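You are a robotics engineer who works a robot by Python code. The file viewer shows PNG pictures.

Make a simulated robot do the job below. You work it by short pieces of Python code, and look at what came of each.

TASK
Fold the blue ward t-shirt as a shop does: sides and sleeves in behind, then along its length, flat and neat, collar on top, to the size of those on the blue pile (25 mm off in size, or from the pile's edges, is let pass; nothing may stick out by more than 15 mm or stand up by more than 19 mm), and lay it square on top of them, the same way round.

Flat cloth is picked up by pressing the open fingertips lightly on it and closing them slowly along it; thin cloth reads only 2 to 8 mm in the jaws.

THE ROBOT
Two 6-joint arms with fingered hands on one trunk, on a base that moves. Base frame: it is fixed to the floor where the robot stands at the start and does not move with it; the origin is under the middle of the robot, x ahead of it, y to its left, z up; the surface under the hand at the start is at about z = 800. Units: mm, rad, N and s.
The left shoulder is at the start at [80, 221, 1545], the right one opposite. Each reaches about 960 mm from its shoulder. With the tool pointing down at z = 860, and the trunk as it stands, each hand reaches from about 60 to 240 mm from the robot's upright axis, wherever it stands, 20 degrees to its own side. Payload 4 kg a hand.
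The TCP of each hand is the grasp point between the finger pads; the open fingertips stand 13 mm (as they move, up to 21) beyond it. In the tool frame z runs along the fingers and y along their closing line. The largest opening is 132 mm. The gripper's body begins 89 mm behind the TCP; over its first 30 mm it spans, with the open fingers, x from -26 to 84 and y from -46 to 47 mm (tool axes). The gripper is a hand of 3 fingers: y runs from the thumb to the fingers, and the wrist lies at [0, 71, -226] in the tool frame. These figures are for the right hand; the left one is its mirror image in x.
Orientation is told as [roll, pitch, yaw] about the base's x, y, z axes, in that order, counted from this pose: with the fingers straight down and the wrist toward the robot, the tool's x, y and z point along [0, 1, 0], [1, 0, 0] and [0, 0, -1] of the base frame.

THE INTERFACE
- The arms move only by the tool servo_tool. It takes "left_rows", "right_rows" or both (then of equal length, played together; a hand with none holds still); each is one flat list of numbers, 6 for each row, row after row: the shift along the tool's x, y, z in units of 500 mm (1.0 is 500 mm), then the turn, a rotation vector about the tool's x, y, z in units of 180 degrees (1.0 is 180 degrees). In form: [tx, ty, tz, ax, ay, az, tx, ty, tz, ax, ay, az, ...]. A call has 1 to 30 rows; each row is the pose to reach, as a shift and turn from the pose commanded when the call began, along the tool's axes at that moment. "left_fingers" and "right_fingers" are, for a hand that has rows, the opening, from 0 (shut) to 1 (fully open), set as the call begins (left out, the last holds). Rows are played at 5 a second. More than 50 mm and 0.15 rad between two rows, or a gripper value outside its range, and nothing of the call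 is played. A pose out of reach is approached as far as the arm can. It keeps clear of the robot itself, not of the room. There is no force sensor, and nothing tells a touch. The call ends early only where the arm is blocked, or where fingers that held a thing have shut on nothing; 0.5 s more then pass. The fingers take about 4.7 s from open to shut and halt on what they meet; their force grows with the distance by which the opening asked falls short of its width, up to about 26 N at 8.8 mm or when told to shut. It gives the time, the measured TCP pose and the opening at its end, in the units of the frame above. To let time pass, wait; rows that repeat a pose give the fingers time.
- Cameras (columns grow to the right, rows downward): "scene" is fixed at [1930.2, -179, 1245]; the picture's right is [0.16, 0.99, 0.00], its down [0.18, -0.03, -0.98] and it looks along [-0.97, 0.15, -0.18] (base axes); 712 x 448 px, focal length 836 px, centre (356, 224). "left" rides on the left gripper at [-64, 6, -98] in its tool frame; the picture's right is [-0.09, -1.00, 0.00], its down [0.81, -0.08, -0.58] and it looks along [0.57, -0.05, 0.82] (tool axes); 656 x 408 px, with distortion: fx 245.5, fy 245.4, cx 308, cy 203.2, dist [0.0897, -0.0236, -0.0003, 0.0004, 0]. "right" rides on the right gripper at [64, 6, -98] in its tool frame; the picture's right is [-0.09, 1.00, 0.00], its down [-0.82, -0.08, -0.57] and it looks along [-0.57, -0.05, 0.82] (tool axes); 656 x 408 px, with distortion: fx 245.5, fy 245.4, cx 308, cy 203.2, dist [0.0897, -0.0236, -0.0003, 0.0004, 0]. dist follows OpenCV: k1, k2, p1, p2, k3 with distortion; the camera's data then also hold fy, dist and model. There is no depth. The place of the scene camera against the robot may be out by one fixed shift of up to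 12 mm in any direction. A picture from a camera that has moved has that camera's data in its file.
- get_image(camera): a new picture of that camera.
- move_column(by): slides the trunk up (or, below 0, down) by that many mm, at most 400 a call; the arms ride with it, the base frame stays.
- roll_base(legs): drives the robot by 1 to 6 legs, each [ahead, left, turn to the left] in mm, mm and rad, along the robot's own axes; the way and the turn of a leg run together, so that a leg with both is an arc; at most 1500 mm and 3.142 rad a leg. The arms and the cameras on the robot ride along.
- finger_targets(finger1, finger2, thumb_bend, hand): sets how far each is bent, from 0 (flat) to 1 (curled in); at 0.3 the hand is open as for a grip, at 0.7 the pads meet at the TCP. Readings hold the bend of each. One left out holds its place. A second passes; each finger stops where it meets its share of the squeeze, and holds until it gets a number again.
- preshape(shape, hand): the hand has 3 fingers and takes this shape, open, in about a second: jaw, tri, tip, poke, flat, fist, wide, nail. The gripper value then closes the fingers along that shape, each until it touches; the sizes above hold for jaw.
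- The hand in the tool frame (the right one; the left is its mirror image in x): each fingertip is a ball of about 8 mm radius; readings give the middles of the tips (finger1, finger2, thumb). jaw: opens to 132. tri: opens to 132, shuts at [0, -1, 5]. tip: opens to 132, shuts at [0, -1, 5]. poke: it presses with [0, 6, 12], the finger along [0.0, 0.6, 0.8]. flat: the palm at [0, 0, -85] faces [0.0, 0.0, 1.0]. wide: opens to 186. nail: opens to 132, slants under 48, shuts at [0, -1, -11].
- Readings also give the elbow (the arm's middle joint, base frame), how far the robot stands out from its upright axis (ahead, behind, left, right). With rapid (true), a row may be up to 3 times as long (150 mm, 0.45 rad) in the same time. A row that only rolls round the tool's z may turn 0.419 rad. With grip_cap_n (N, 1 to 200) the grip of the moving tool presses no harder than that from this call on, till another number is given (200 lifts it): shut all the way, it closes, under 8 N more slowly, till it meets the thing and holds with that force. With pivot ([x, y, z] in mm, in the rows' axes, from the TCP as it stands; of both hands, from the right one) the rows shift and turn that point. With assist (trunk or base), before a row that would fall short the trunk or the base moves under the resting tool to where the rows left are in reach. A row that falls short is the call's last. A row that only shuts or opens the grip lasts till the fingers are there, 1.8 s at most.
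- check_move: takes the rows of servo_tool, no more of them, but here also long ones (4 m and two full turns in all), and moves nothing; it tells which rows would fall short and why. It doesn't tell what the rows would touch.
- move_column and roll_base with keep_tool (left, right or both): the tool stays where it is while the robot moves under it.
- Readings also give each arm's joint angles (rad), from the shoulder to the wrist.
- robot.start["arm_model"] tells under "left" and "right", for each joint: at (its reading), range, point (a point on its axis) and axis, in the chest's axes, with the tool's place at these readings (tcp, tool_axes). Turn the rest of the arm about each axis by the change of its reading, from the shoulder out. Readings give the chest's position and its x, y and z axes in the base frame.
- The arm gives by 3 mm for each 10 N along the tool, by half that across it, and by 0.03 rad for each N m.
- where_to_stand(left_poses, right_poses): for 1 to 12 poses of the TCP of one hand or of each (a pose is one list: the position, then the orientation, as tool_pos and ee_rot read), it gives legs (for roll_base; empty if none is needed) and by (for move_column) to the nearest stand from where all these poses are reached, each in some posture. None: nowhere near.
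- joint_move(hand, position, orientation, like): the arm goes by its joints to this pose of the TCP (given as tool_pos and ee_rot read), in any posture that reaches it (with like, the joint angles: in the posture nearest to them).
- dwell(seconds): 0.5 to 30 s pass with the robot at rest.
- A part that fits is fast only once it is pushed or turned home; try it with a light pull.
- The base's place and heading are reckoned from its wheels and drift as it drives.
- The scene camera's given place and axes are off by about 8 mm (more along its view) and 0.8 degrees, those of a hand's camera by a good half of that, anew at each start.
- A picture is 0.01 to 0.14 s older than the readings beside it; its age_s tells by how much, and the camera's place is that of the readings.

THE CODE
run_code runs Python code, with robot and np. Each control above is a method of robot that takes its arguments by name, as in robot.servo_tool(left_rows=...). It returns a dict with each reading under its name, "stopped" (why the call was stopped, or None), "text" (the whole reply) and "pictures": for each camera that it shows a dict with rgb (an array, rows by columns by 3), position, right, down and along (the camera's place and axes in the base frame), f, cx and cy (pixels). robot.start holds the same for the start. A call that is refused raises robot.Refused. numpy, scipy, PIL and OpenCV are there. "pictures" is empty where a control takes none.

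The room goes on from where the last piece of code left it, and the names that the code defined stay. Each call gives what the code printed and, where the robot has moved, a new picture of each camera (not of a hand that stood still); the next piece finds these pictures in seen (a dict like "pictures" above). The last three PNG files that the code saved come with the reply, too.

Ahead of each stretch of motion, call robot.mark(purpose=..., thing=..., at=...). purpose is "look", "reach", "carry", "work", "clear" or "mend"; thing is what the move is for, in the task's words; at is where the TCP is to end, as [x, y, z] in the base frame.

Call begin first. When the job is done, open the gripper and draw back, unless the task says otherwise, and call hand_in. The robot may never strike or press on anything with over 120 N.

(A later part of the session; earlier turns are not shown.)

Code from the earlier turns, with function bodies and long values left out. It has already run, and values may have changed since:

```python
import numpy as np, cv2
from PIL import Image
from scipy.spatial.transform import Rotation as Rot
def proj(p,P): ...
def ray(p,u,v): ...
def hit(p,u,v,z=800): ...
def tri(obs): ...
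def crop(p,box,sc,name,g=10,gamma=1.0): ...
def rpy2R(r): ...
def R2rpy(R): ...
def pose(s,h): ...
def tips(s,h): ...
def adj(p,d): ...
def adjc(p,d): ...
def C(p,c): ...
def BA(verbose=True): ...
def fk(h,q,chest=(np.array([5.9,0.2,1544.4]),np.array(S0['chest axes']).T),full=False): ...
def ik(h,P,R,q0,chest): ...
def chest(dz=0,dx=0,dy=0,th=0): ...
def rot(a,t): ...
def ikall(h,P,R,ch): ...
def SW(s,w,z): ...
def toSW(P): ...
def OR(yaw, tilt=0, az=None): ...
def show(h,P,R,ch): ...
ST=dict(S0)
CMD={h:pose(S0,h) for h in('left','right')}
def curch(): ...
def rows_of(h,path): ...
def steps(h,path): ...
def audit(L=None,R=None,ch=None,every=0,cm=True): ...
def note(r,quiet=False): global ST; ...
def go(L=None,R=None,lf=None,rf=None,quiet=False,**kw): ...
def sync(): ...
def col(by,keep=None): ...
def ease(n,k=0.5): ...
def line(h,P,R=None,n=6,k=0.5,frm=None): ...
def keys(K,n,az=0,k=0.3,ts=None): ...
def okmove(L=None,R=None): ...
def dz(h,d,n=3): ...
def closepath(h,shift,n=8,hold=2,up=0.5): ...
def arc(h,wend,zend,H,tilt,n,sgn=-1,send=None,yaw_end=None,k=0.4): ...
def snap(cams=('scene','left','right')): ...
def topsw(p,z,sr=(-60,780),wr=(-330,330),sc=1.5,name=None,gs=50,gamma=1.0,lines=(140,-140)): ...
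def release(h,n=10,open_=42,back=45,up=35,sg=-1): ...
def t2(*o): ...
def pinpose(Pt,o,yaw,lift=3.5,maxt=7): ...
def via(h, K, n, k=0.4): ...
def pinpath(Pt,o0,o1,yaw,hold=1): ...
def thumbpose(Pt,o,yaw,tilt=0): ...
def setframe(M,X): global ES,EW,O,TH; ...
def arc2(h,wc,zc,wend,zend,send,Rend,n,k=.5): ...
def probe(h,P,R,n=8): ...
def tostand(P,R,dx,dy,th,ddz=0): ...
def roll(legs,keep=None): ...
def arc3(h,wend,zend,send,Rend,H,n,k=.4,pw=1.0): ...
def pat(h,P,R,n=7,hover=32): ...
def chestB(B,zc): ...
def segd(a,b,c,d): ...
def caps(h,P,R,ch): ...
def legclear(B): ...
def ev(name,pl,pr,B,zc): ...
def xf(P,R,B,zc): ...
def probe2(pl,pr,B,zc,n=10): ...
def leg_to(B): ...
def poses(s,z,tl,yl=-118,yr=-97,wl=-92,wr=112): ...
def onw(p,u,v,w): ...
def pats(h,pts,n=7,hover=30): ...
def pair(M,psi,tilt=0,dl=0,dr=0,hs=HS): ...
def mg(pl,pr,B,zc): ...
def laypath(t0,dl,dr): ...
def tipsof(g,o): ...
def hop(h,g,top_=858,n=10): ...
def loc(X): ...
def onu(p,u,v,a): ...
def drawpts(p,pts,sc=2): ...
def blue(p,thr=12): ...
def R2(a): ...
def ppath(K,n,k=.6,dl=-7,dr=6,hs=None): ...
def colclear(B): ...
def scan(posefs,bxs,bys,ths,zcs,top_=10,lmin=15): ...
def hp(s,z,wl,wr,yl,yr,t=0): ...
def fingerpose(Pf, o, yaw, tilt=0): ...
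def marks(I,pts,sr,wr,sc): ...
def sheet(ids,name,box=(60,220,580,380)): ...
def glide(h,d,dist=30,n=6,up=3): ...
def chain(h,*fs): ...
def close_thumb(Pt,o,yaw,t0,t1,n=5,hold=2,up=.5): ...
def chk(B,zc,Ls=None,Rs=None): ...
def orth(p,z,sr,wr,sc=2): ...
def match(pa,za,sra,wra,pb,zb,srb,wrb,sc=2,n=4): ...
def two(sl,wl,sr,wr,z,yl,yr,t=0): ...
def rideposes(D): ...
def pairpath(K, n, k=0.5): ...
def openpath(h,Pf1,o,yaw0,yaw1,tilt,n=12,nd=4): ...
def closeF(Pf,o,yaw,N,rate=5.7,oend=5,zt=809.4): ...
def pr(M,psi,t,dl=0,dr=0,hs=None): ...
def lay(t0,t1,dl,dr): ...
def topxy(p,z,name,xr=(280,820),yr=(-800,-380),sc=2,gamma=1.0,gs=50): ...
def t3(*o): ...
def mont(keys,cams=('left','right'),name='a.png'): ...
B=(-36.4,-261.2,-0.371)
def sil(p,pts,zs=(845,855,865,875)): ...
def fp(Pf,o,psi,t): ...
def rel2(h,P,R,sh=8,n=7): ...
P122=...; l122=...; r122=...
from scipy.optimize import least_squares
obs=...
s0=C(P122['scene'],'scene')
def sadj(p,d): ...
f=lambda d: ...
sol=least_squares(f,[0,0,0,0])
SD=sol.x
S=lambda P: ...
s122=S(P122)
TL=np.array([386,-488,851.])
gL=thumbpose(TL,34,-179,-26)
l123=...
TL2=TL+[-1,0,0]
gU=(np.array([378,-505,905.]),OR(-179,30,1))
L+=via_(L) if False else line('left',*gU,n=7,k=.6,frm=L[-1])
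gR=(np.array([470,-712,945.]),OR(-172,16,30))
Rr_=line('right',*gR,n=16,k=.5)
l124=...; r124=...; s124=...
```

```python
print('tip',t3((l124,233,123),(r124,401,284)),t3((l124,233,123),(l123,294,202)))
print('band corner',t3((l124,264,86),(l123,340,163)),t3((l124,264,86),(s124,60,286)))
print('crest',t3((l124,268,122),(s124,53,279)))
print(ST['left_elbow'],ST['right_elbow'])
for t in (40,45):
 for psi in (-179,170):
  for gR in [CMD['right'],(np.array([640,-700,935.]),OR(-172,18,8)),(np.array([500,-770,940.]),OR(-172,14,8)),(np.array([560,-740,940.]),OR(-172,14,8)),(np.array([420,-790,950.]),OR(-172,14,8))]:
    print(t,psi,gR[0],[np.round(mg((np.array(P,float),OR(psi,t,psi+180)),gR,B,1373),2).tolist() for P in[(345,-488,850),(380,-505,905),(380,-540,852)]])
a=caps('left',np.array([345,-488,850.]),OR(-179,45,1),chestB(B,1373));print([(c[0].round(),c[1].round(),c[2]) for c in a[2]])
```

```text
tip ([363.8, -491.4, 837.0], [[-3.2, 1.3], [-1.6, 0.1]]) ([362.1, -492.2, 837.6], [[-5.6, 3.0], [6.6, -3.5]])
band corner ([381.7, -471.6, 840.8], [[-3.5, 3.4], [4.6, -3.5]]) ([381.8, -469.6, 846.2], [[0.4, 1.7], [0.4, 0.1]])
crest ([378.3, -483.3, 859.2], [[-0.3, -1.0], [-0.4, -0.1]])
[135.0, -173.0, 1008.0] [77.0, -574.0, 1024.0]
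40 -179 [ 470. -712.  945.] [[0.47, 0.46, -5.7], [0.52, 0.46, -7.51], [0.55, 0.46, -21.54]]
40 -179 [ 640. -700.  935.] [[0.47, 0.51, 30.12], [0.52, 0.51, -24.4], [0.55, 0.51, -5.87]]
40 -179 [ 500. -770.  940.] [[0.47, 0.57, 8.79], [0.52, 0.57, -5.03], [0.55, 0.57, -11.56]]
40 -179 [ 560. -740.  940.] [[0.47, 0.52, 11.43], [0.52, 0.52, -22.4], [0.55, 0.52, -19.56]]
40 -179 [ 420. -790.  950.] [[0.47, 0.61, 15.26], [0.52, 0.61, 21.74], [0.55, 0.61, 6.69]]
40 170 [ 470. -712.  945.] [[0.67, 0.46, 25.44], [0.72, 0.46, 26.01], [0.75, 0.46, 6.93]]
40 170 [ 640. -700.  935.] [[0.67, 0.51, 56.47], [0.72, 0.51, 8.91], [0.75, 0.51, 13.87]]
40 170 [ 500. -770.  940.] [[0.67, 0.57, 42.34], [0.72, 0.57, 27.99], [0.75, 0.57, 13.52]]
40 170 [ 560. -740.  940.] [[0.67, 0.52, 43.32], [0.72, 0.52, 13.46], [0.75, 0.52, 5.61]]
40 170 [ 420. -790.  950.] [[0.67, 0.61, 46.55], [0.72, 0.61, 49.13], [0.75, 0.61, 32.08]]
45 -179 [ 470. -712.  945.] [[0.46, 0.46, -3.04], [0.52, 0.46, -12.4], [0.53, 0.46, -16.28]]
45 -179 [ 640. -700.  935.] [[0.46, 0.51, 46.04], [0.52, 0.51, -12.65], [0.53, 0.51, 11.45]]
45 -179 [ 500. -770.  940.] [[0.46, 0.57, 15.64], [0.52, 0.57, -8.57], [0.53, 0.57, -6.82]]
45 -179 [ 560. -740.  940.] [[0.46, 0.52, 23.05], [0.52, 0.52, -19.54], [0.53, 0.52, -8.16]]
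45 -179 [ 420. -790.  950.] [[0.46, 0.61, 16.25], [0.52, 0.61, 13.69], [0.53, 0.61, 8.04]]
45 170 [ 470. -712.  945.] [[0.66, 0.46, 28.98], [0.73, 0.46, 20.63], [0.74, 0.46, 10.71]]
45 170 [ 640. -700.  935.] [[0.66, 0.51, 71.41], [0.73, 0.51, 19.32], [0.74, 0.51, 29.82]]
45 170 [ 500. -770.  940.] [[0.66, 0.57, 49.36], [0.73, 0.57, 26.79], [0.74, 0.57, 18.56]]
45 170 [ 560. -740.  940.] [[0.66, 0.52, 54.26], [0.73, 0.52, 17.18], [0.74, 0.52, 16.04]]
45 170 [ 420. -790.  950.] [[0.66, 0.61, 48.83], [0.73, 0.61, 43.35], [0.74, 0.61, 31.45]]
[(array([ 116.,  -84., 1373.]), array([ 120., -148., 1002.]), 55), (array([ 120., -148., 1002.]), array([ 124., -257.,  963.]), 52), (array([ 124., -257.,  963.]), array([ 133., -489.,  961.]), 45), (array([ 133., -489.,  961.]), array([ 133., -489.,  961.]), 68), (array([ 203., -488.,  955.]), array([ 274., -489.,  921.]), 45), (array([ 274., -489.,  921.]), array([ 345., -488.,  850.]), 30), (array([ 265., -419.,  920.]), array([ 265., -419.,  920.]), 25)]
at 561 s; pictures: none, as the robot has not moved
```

```python
for psi in (80,95,110,125):
    for t,az in ((0,0),(12,0),(12,-80)):
        print(psi,t,az,[np.round(mg((np.array(P,float),OR(psi,t,az)),CMD['right'],B,1373),2).tolist() for P in[(405,-475,915),(405,-475,848),(410,-530,870),(400,-440,852)]])
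crop(l124,(195,0,400,190),6,'a.png',g=10,gamma=0.7)
print(ST['left_joint angles'],ST["left joints allow a turn about the tool's z of"])
```

```text
80 0 0 [[0.42, 0.46, 165.47], [0.58, 0.46, 170.77], [0.6, 0.46, 117.81], [0.53, 0.46, 205.95]]
80 12 0 [[0.52, 0.46, 169.37], [0.7, 0.46, 177.05], [0.69, 0.46, 124.79], [0.66, 0.46, 197.96]]
80 12 -80 [[0.58, 0.46, 186.38], [0.73, 0.46, 191.46], [0.75, 0.46, 138.27], [0.67, 0.46, 226.63]]
95 0 0 [[0.4, 0.46, 165.47], [0.48, 0.46, 170.77], [0.41, 0.46, 117.81], [0.51, 0.46, 205.95]]
95 12 0 [[0.44, 0.46, 168.38], [0.49, 0.46, 173.28], [0.42, 0.46, 124.79], [0.53, 0.46, 194.99]]
95 12 -80 [[0.5, 0.46, 186.38], [0.61, 0.46, 191.46], [0.51, 0.46, 138.27], [0.65, 0.46, 226.63]]
110 0 0 [[0.15, 0.46, 165.47], [0.19, 0.46, 170.77], [0.12, 0.46, 117.81], [0.23, 0.46, 205.95]]
110 12 0 [[0.17, 0.46, 166.27], [0.17, 0.46, 160.83], [0.11, 0.46, 124.61], [0.22, 0.46, 187.68]]
110 12 -80 [[0.21, 0.46, 186.38], [0.29, 0.46, 191.46], [0.19, 0.46, 138.27], [0.34, 0.46, 226.63]]
125 0 0 [[-0.12, 0.46, 165.47], [-0.12, 0.46, 170.77], [-0.1, 0.46, 117.81], [-0.07, 0.46, 198.08]]
125 12 0 [[-0.13, 0.46, 158.24], [-0.11, 0.46, 144.67], [-0.06, 0.46, 107.25], [-0.13, 0.46, 171.72]]
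125 12 -80 [[-0.1, 0.46, 186.38], [-0.07, 0.46, 191.46], [-0.12, 0.46, 138.27], [-0.01, 0.46, 226.4]]
[-1.004, 0.143, 0.0, 1.705, -1.187, -1.497, -1.894] [0.873, -0.873]
at 561 s; pictures: a.png
```

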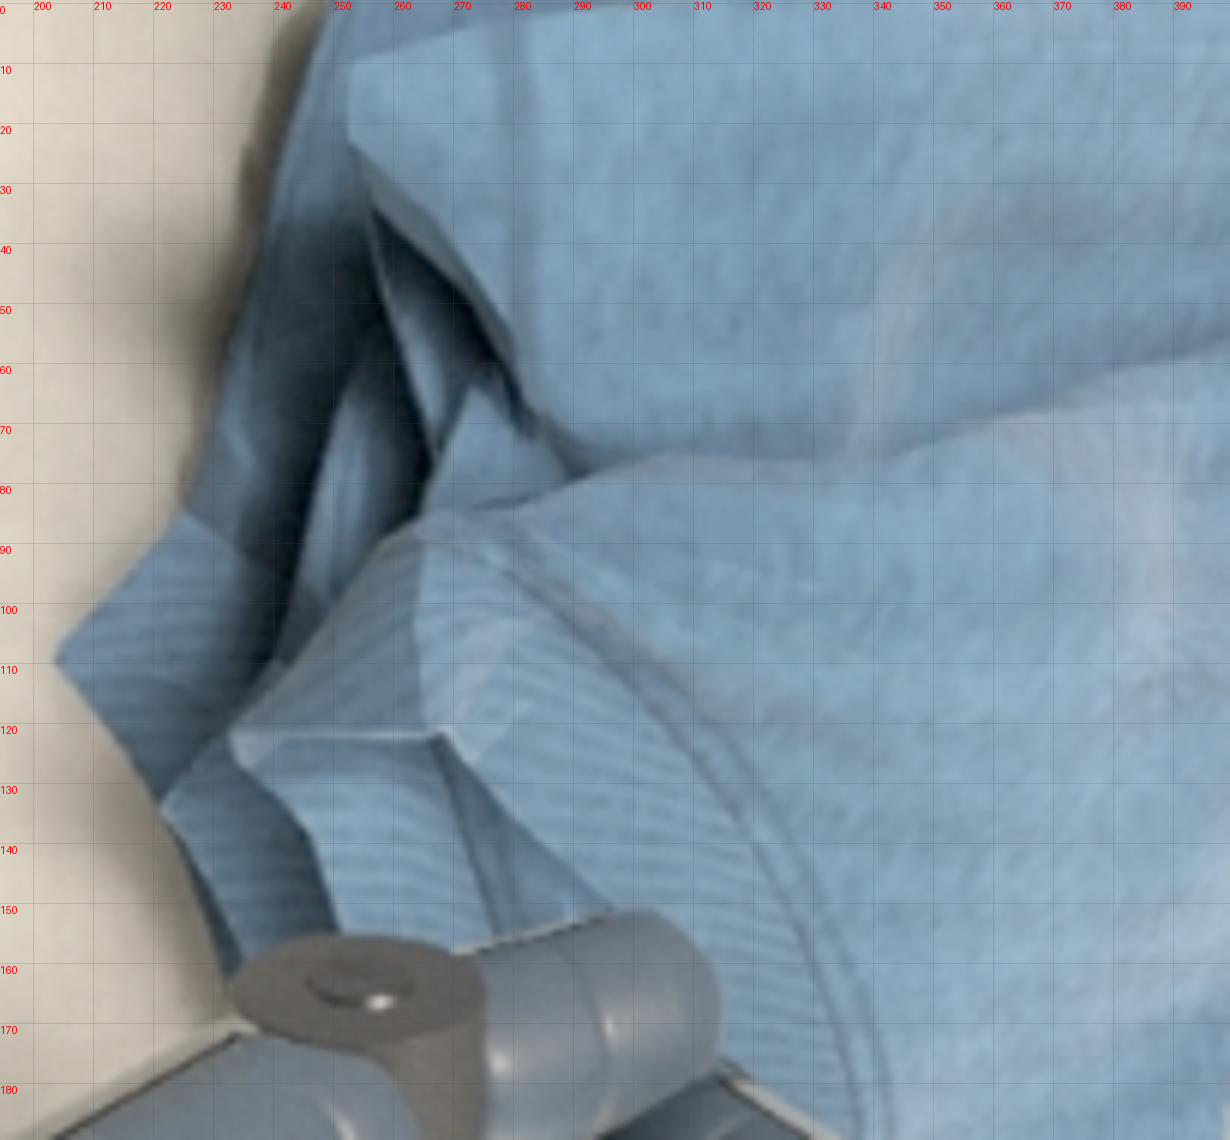

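```python
ch=chestB(B,1373)
for h,psis in (('left',(181,160,140,125,110,95,80)),('right',(-172,-150,-130,-110,-95,-80))):
    print(h,ST[h+'_joint angles'])
    for psi in psis:
        o=ikall(h,np.array([405,-475,880.]),OR(psi,10,0),ch)
        print(psi,[(np.round(q,2).tolist(),round(float(m),2)) for q,m in o[:3]])
```

```text
left [-1.004, 0.143, 0.0, 1.705, -1.187, -1.497, -1.894]
181 [([-0.78, 0.15, 0.0, 1.77, -0.78, -1.51, -2.1], 0.5), ([-0.78, 0.15, 0.0, 1.77, 2.36, 1.51, 1.04], 0.5)]
160 [([-0.74, 0.1, 0.0, 1.84, -0.61, -1.32, -2.44], 0.56), ([-0.74, 0.1, 0.0, 1.84, 2.53, 1.32, 0.7], 0.33)]
140 [([-0.69, 0.06, 0.0, 1.89, -0.37, -1.2, -2.82], 0.18), ([-0.69, 0.06, 0.0, 1.89, 2.77, 1.2, 0.32], 0.09)]
125 [([-0.64, 0.06, 0.0, 1.91, -0.16, -1.17, -3.14], -0.14), ([-0.64, 0.06, 0.0, 1.91, 2.99, 1.17, 0.0], -0.12)]
110 [([-0.6, 0.06, 0.0, 1.91, 0.06, -1.2, 2.83], 0.17), ([-0.6, 0.06, 0.0, 1.91, -3.08, 1.2, -0.31], -0.22)]
95 [([-0.56, 0.08, 0.0, 1.89, 0.25, -1.29, 2.54], 0.46), ([-0.56, 0.08, 0.0, 1.89, -2.89, 1.29, -0.6], -0.03)]
80 [([-0.52, 0.11, 0.0, 1.86, 0.4, -1.41, 2.28], 0.6), ([-0.52, 0.11, 0.0, 1.86, -2.75, 1.41, -0.86], 0.12)]
right [0.215, 0.286, 0.0, 1.751, 0.661, -1.321, 2.532]
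-172 [([-0.41, -0.09, 0.0, 2.05, 0.07, -1.1, 3.03], -0.02), ([-0.41, -0.09, 0.0, 2.05, -3.07, 1.1, -0.12], -0.21)]
-150 [([-0.33, -0.06, 0.0, 2.03, 0.38, -1.2, 2.55], 0.45), ([-0.33, -0.06, 0.0, 2.03, -2.76, 1.2, -0.59], 0.1)]
-130 [([-0.28, -0.02, 0.0, 1.99, 0.58, -1.38, 2.2], 0.58), ([-0.28, -0.02, 0.0, 1.99, -2.56, 1.38, -0.94], 0.3)]
-110 [([-0.26, 0.04, 0.0, 1.93, 0.7, -1.6, 1.9], 0.41), ([-0.26, 0.04, 0.0, 1.93, -2.45, 1.6, -1.24], 0.41)]
-95 [([-0.25, 0.09, 0.0, 1.88, 0.74, -1.76, 1.7], 0.24), ([-0.25, 0.09, 0.0, 1.88, -2.41, 1.76, -1.44], 0.24)]
-80 [([-0.26, 0.14, 0.0, 1.83, 0.74, -1.93, 1.51], 0.08), ([-0.26, 0.14, 0.0, 1.83, -2.4, 1.93, -1.64], 0.08)]
at 561 s; pictures: none, as the robot has not moved
```

```python
def fpR(Pf,o,psi,t,side=0):
    R=OR(psi,t,psi+180)
    return (np.array(Pf,float)-R@np.array([0,o/2+8,5.2]),R)
gL=(np.array([400,-315,915.]),OR(-182,6,0))
for psi in (-105,-100,-95):
  for t in (20,0):
    print(psi,t,[np.round(mg(gL,fpR(P,36,psi,t),B,1373),2).tolist() for P in[(400,-482,890),(400,-482,838),(404,-538,838),(402,-455,845)]])
gR=fpR((400,-482,892),36,-100,20)
n=13
L=line('left',*gL,n=n-3,k=.5);L+=[L[-1]]*3
Rr_=via('right',[(np.array([445,-625,940.]),OR(-150,16,35)),gR],n,k=.7)
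print([round(float(mg(a,b,B,1373)[2])) for a,b in zip(L,Rr_)],[round(float(mg(a,b,B,1373)[1]),2) for a,b in zip(L,Rr_)], okmove(L=L,R=Rr_))
```

```text
-105 20 [[0.31, 0.27, 85.67], [0.31, 0.34, 97.96], [0.31, 0.25, 151.05], [0.31, 0.39, 70.25]]
-105 0 [[0.31, 0.22, 54.21], [0.31, 0.33, 67.22], [0.31, 0.26, 121.05], [0.31, 0.36, 39.8]]
-100 20 [[0.31, 0.2, 85.18], [0.31, 0.27, 97.61], [0.31, 0.18, 150.56], [0.31, 0.31, 69.86]]
-100 0 [[0.31, 0.17, 53.48], [0.31, 0.28, 66.59], [0.31, 0.21, 120.48], [0.31, 0.3, 39.33]]
-95 20 [[0.31, 0.14, 84.88], [0.31, 0.2, 97.37], [0.31, 0.11, 150.25], [0.31, 0.24, 69.62]]
-95 0 [[0.31, 0.12, 52.97], [0.31, 0.23, 66.2], [0.31, 0.15, 120.08], [0.31, 0.25, 39.0]]
[23, 40, 60, 82, 105, 129, 135, 131, 127, 120, 104, 92, 85] [0.49, 0.53, 0.59, 0.57, 0.53, 0.47, 0.42, 0.37, 0.32, 0.28, 0.24, 0.22, 0.2] True
at 561 s; pictures: scene
```

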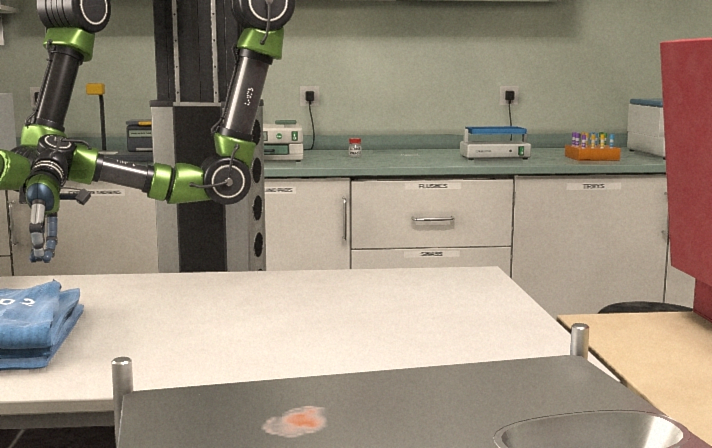

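```python
gL=(np.array([400,-305,915.]),OR(-182,6,0))
gR=fpR((400,-482,892),36,-103,20)
L=line('left',*gL,n=10,k=.5);L+=[L[-1]]*3
Rr_=via('right',[(np.array([445,-625,940.]),OR(-150,16,35)),gR],13,k=.7)
if okmove(L=L,R=Rr_):
    robot.mark(purpose='mend',thing='left shoulder of the folded t-shirt (rolled under)',at=gR[0].round().tolist())
    go(L=L,R=Rr_,lf=80,rf=36)
    P125=snap();l125=C(P125['left'],'left');r125=C(P125['right'],'right');s125=S(P125)
    crop(l125,(220,200,460,400),5,'a.png',g=10,gamma=0.75)
    Image.fromarray(P125['right']['rgb']).resize((1312,816),Image.BICUBIC).save('b.png')
```

```text
t 564.4 stopped None chest [-35.0, -262.0, 1373.3] base [-36.4, -261.2, -0.371]
  left [ 401.2 -303.4  914. ] err [ 1.2  1.6 -1. ] [ 0.     0.004 -0.006] w 80.9 tips [[48.2, 6.0], [48.5, 4.9], [-49.4, 3.2]] low [895.2 896.2 907.8]
  right [ 404.5 -460.3  904.3] err [-0.6 -0.4 -1.5] [-0.002 -0.001  0.004] w 35.8 tips [[26.1, 4.9], [26.1, 4.7], [-27.5, 4.1]] low [882.8 883.  901.8]
at 564 s; pictures: scene, right, left, a.png, b.png
```

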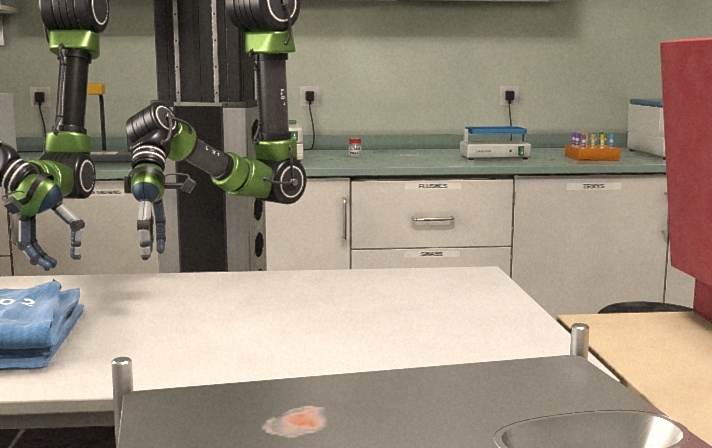

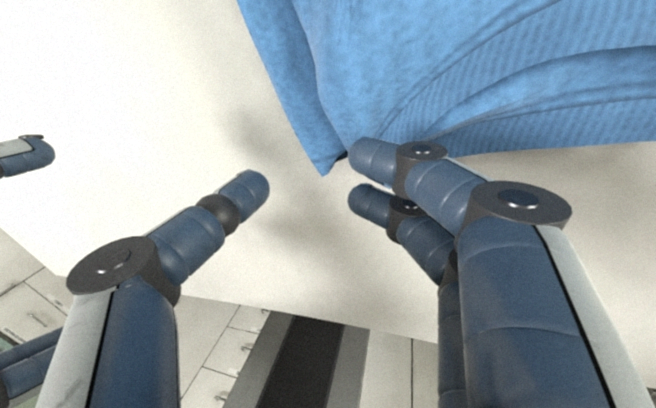

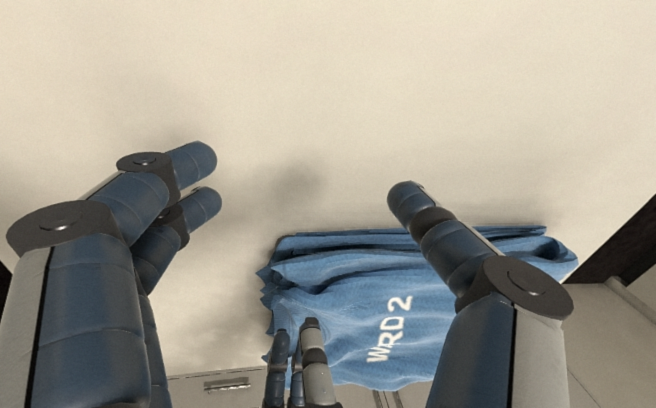

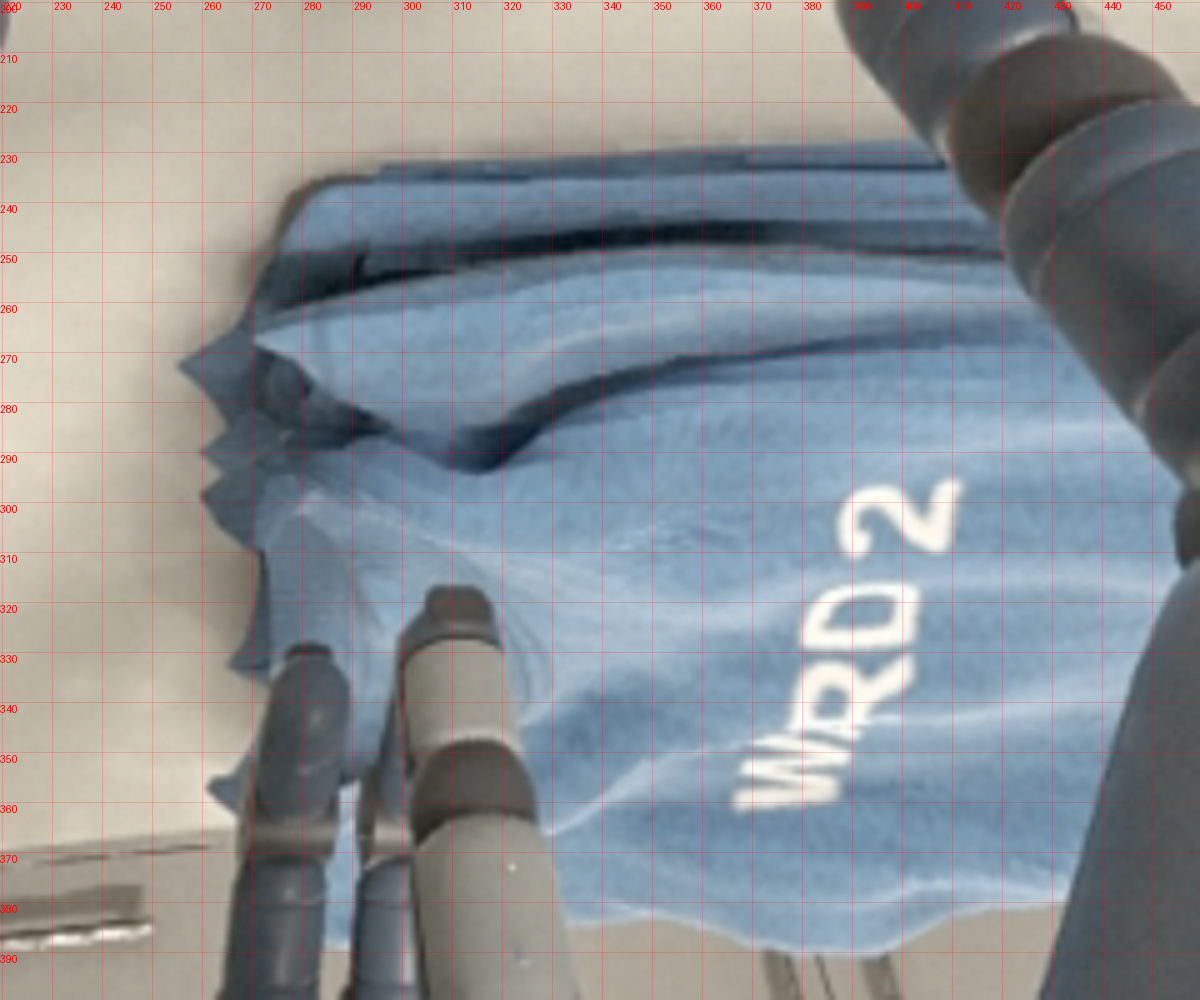

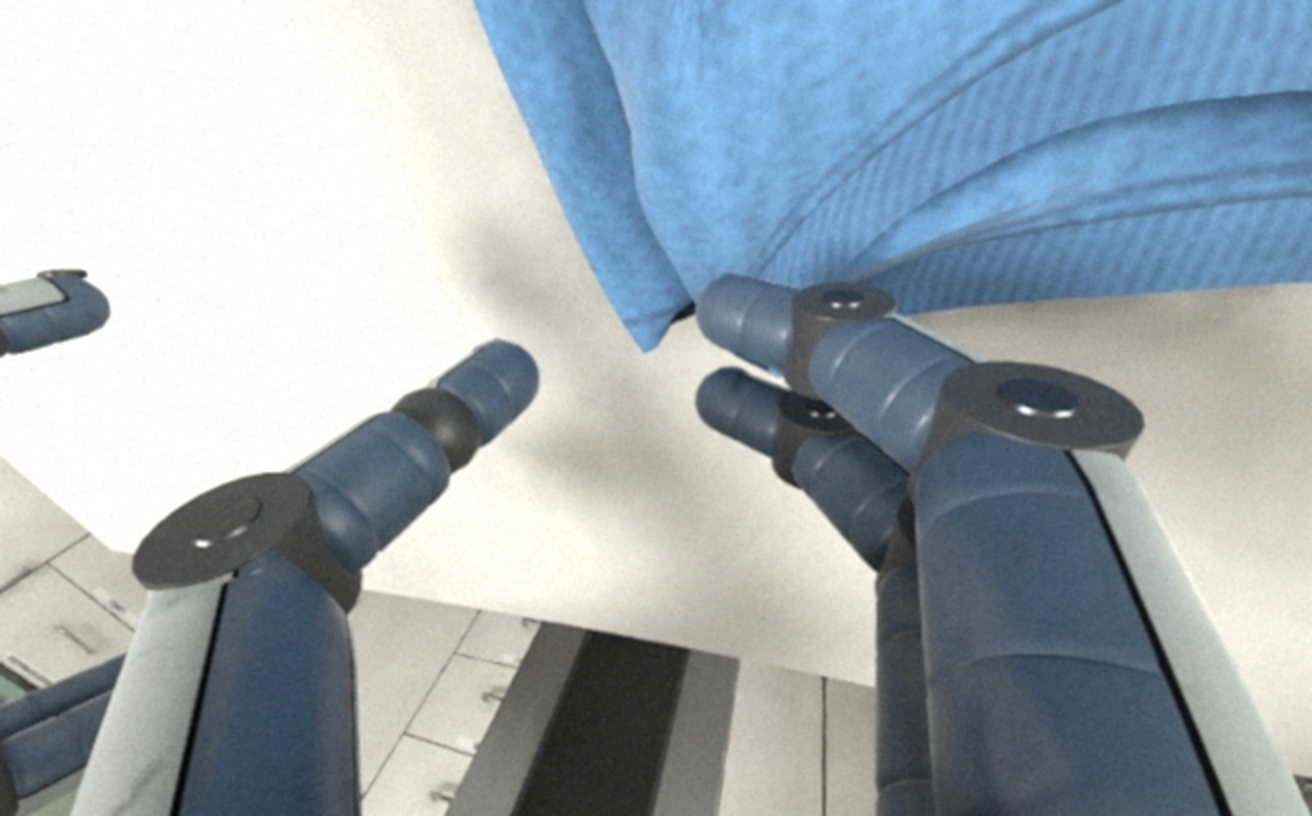

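```python
Rr_=chain('right',lambda:line('right',*fpR((400,-481,839),36,-103,20),n=5,k=.7),lambda:line('right',*fpR((404,-534,839),36,-103,20),n=8,k=.5))
if okmove(R=Rr_):
    go(R=Rr_)
    P126=snap();l126=C(P126['left'],'left');r126=C(P126['right'],'right');s126=S(P126)
    crop(l126,(220,200,460,400),5,'a.png',g=10,gamma=0.75)
    Image.fromarray(P126['right']['rgb']).resize((1312,816),Image.BICUBIC).save('b.png')
    crop(P126['scene'],(0,250,120,370),8,'c.png',g=10,gamma=0.8)
```

```text
t 567.8 stopped None chest [-35.2, -262.0, 1373.3] base [-36.4, -261.2, -0.371]
  left [ 401.  -303.4  914.1] err [ 1.   1.6 -0.9] [ 0.     0.004 -0.006] w 80.9 tips [[48.2, 6.0], [48.5, 4.9], [-49.4, 3.2]] low [895.3 896.3 907.9]
  right [ 408.4 -512.4  851.8] err [-0.7 -0.5 -1. ] [-0.002  0.     0.005] w 36.7 tips [[26.9, 5.2], [26.1, 4.7], [-27.5, 4.1]] low [829.8 830.5 849.3]
at 568 s; pictures: scene, right, a.png, b.png, c.png
```

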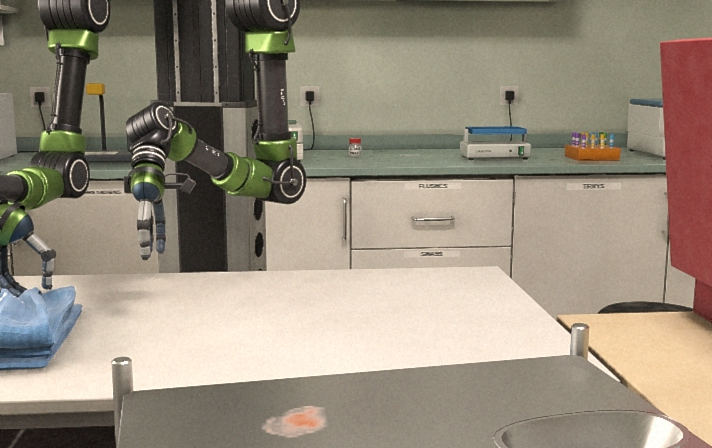

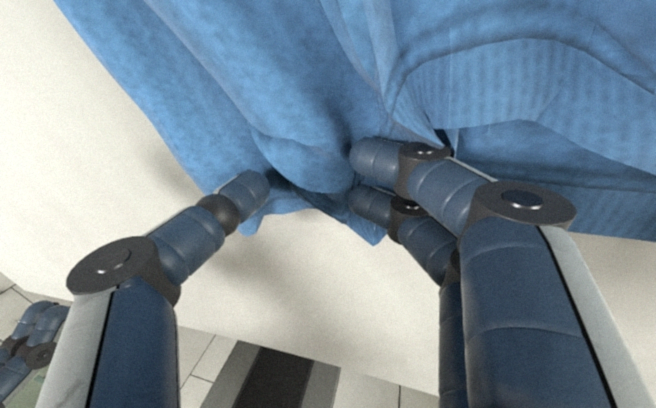

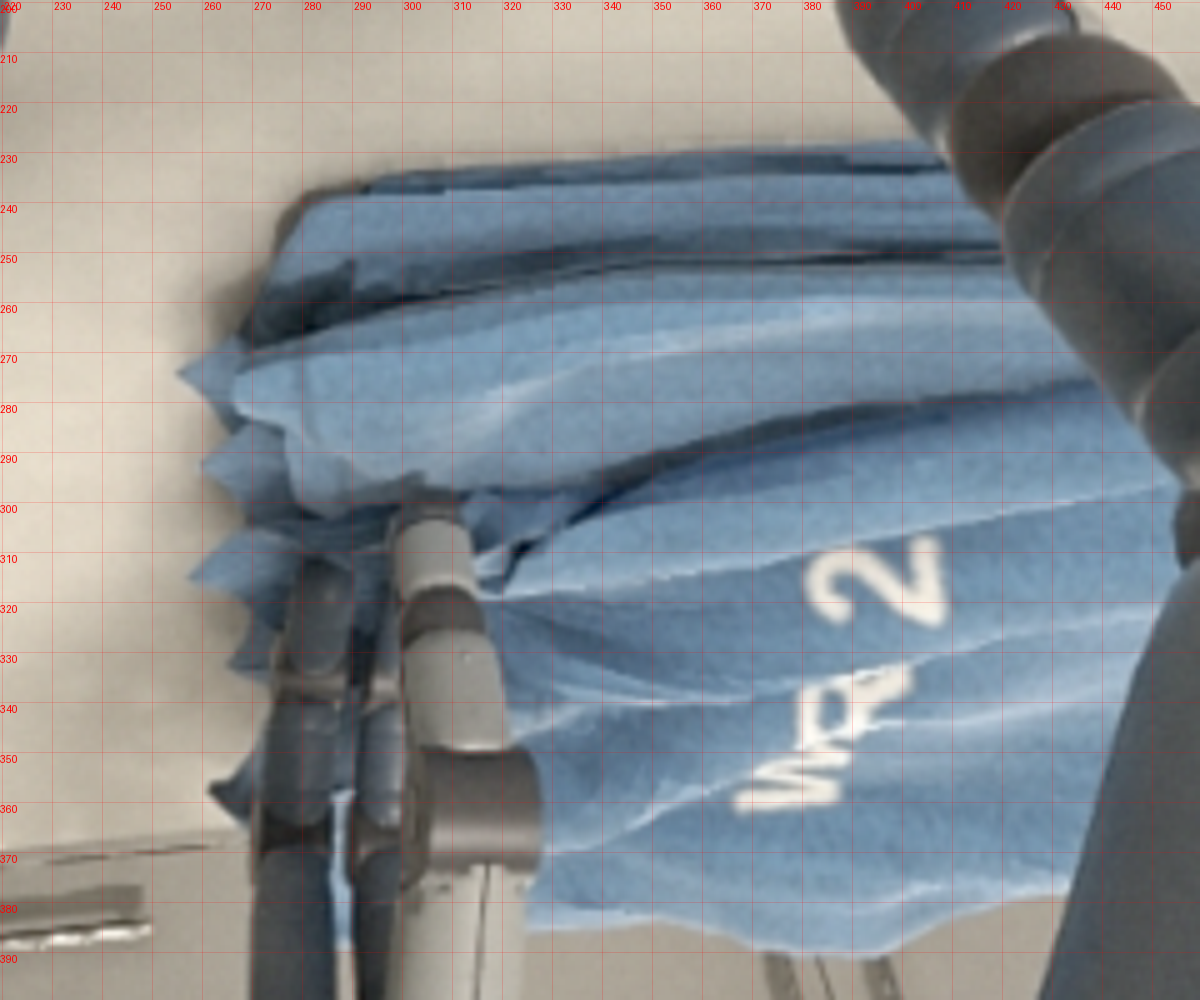

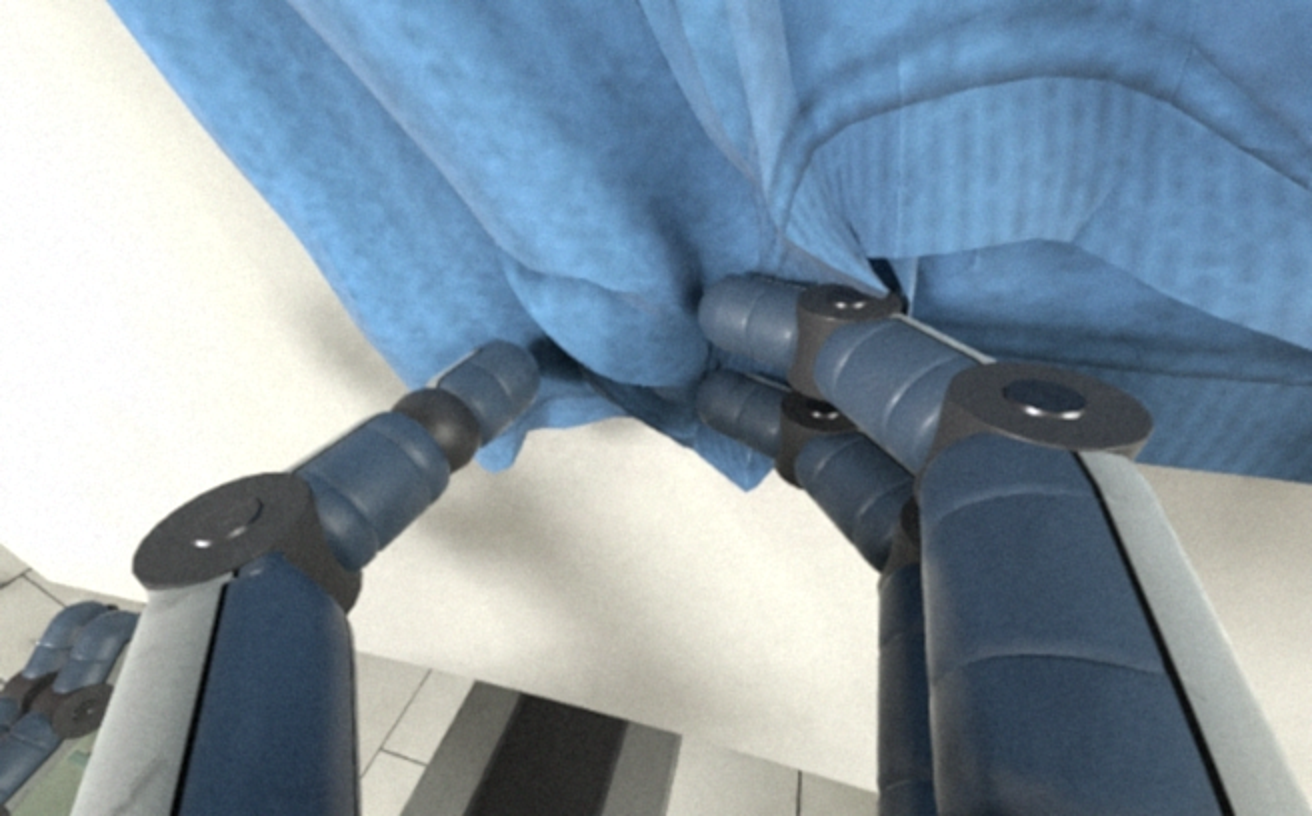

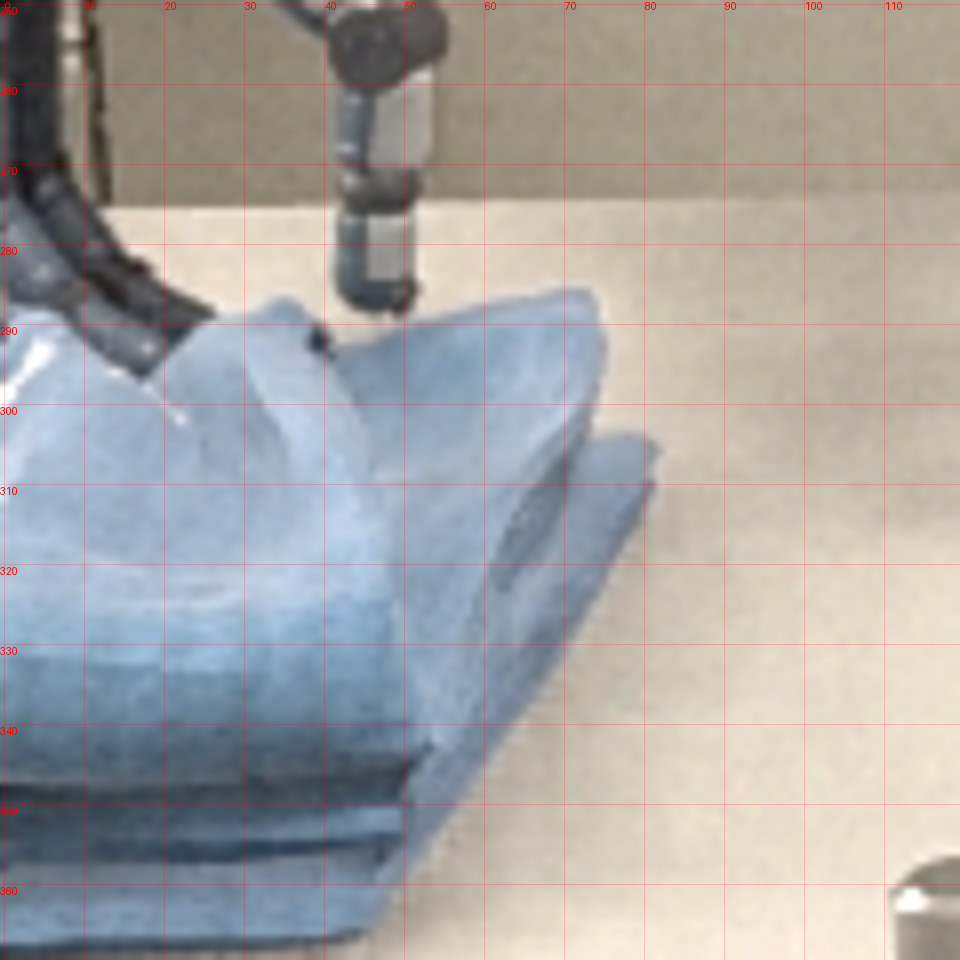

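```python
crop(r126,(220,60,420,260),6,'a.png',g=10,gamma=1.2)
crop(l126,(270,270,380,345),11,'b.png',g=10,gamma=0.7)
for uv in [(325,192),(290,180),(262,150),(252,125),(200,75),(150,15),(300,140),(345,170)]:
    print(uv,[hit(r126,*uv,z)[:2].round().tolist() for z in (840,850,860)])
print(t3((s126,35,286.5),(r126,310,160)),t3((s126,39.5,292),(r126,280,178)))
```

```text
(325, 192) [[400.0, -517.0], [406.0, -522.0], [412.0, -526.0]]
(290, 180) [[409.0, -499.0], [414.0, -506.0], [419.0, -512.0]]
(262, 150) [[427.0, -490.0], [431.0, -497.0], [434.0, -505.0]]
(252, 125) [[440.0, -490.0], [442.0, -498.0], [444.0, -505.0]]
(200, 75) [[465.0, -475.0], [465.0, -484.0], [464.0, -493.0]]
(150, 15) [[490.0, -465.0], [487.0, -475.0], [484.0, -485.0]]
(300, 140) [[429.0, -512.0], [432.0, -518.0], [435.0, -523.0]]
(345, 170) [[411.0, -530.0], [416.0, -533.0], [421.0, -537.0]]
([418.7, -511.7, 851.4], [[-3.9, 2.8], [-13.5, 11.3]]) ([413.9, -498.4, 845.3], [[0.3, -0.3], [1.2, -1.1]])
at 568 s; pictures: a.png, b.png
```

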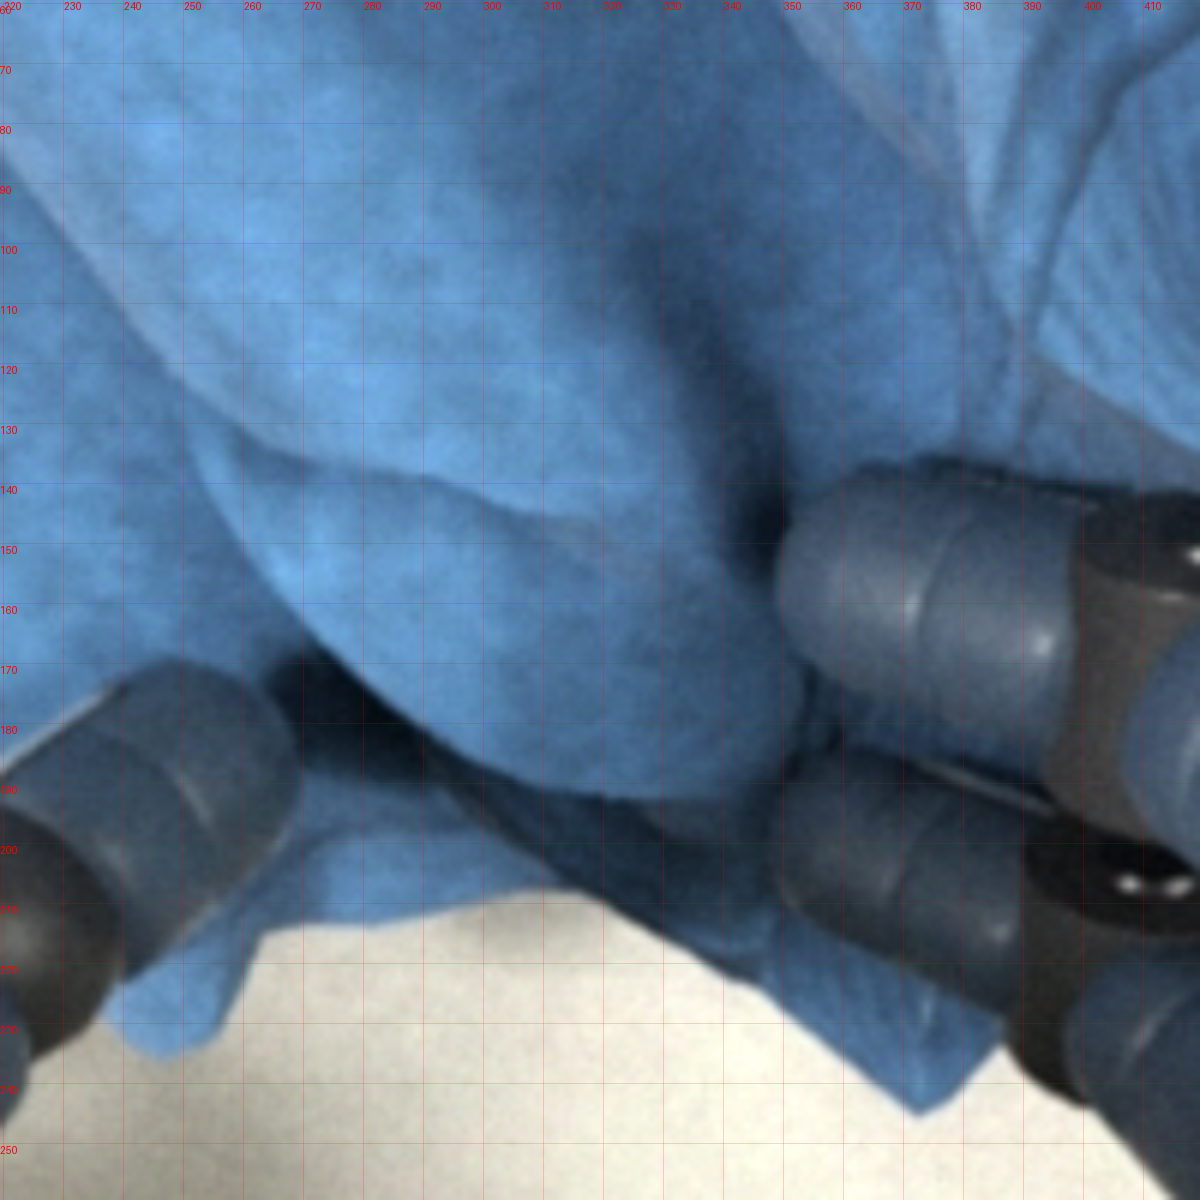

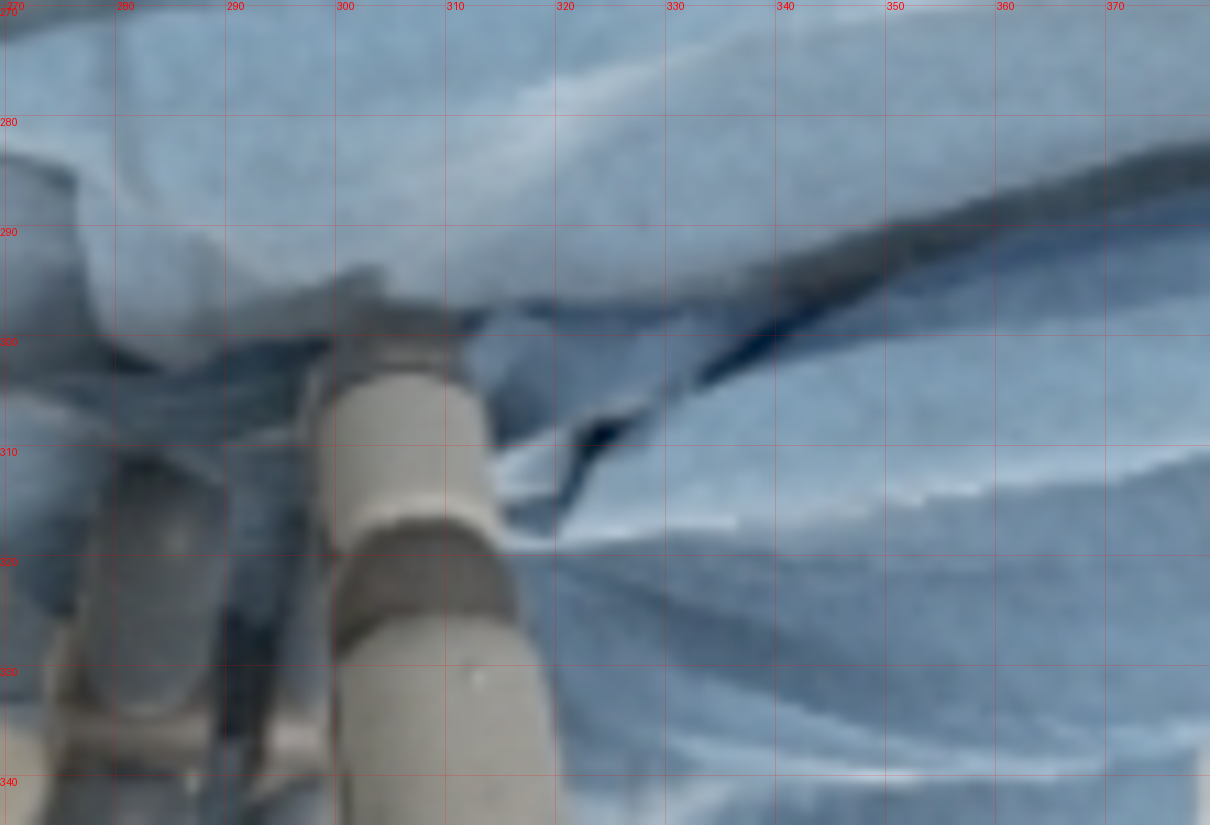

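```python
Rr_=line('right',*fpR((405,-534,839),38,-118,6.5),n=5,k=.7)
if okmove(R=Rr_):
    go(R=Rr_)
    P127=snap(('right','left'));r127=C(P127['right'],'right');l127=C(P127['left'],'left')
    crop(r127,(200,60,420,260),5,'a.png',g=0,gamma=1.2)
    crop(l127,(250,260,380,345),9,'b.png',g=0,gamma=0.7)
```

```text
t 569.6 stopped None chest [-35.3, -261.9, 1373.3] base [-36.4, -261.2, -0.371]
  left [ 401.1 -303.4  914.1] err [ 1.1  1.6 -0.9] [ 0.     0.004 -0.006] w 80.9 tips [[48.2, 6.0], [48.5, 4.9], [-49.4, 3.2]] low [895.3 896.3 907.9]
  right [ 416.7 -510.9  846.5] err [-0.6 -0.1 -0.7] [-0.004 -0.006  0.001] w 36.0 tips [[26.2, 5.2], [26.1, 4.7], [-27.5, 4.1]] low [830.5 830.8 837.5]
at 570 s; pictures: scene, right, a.png, b.png
```

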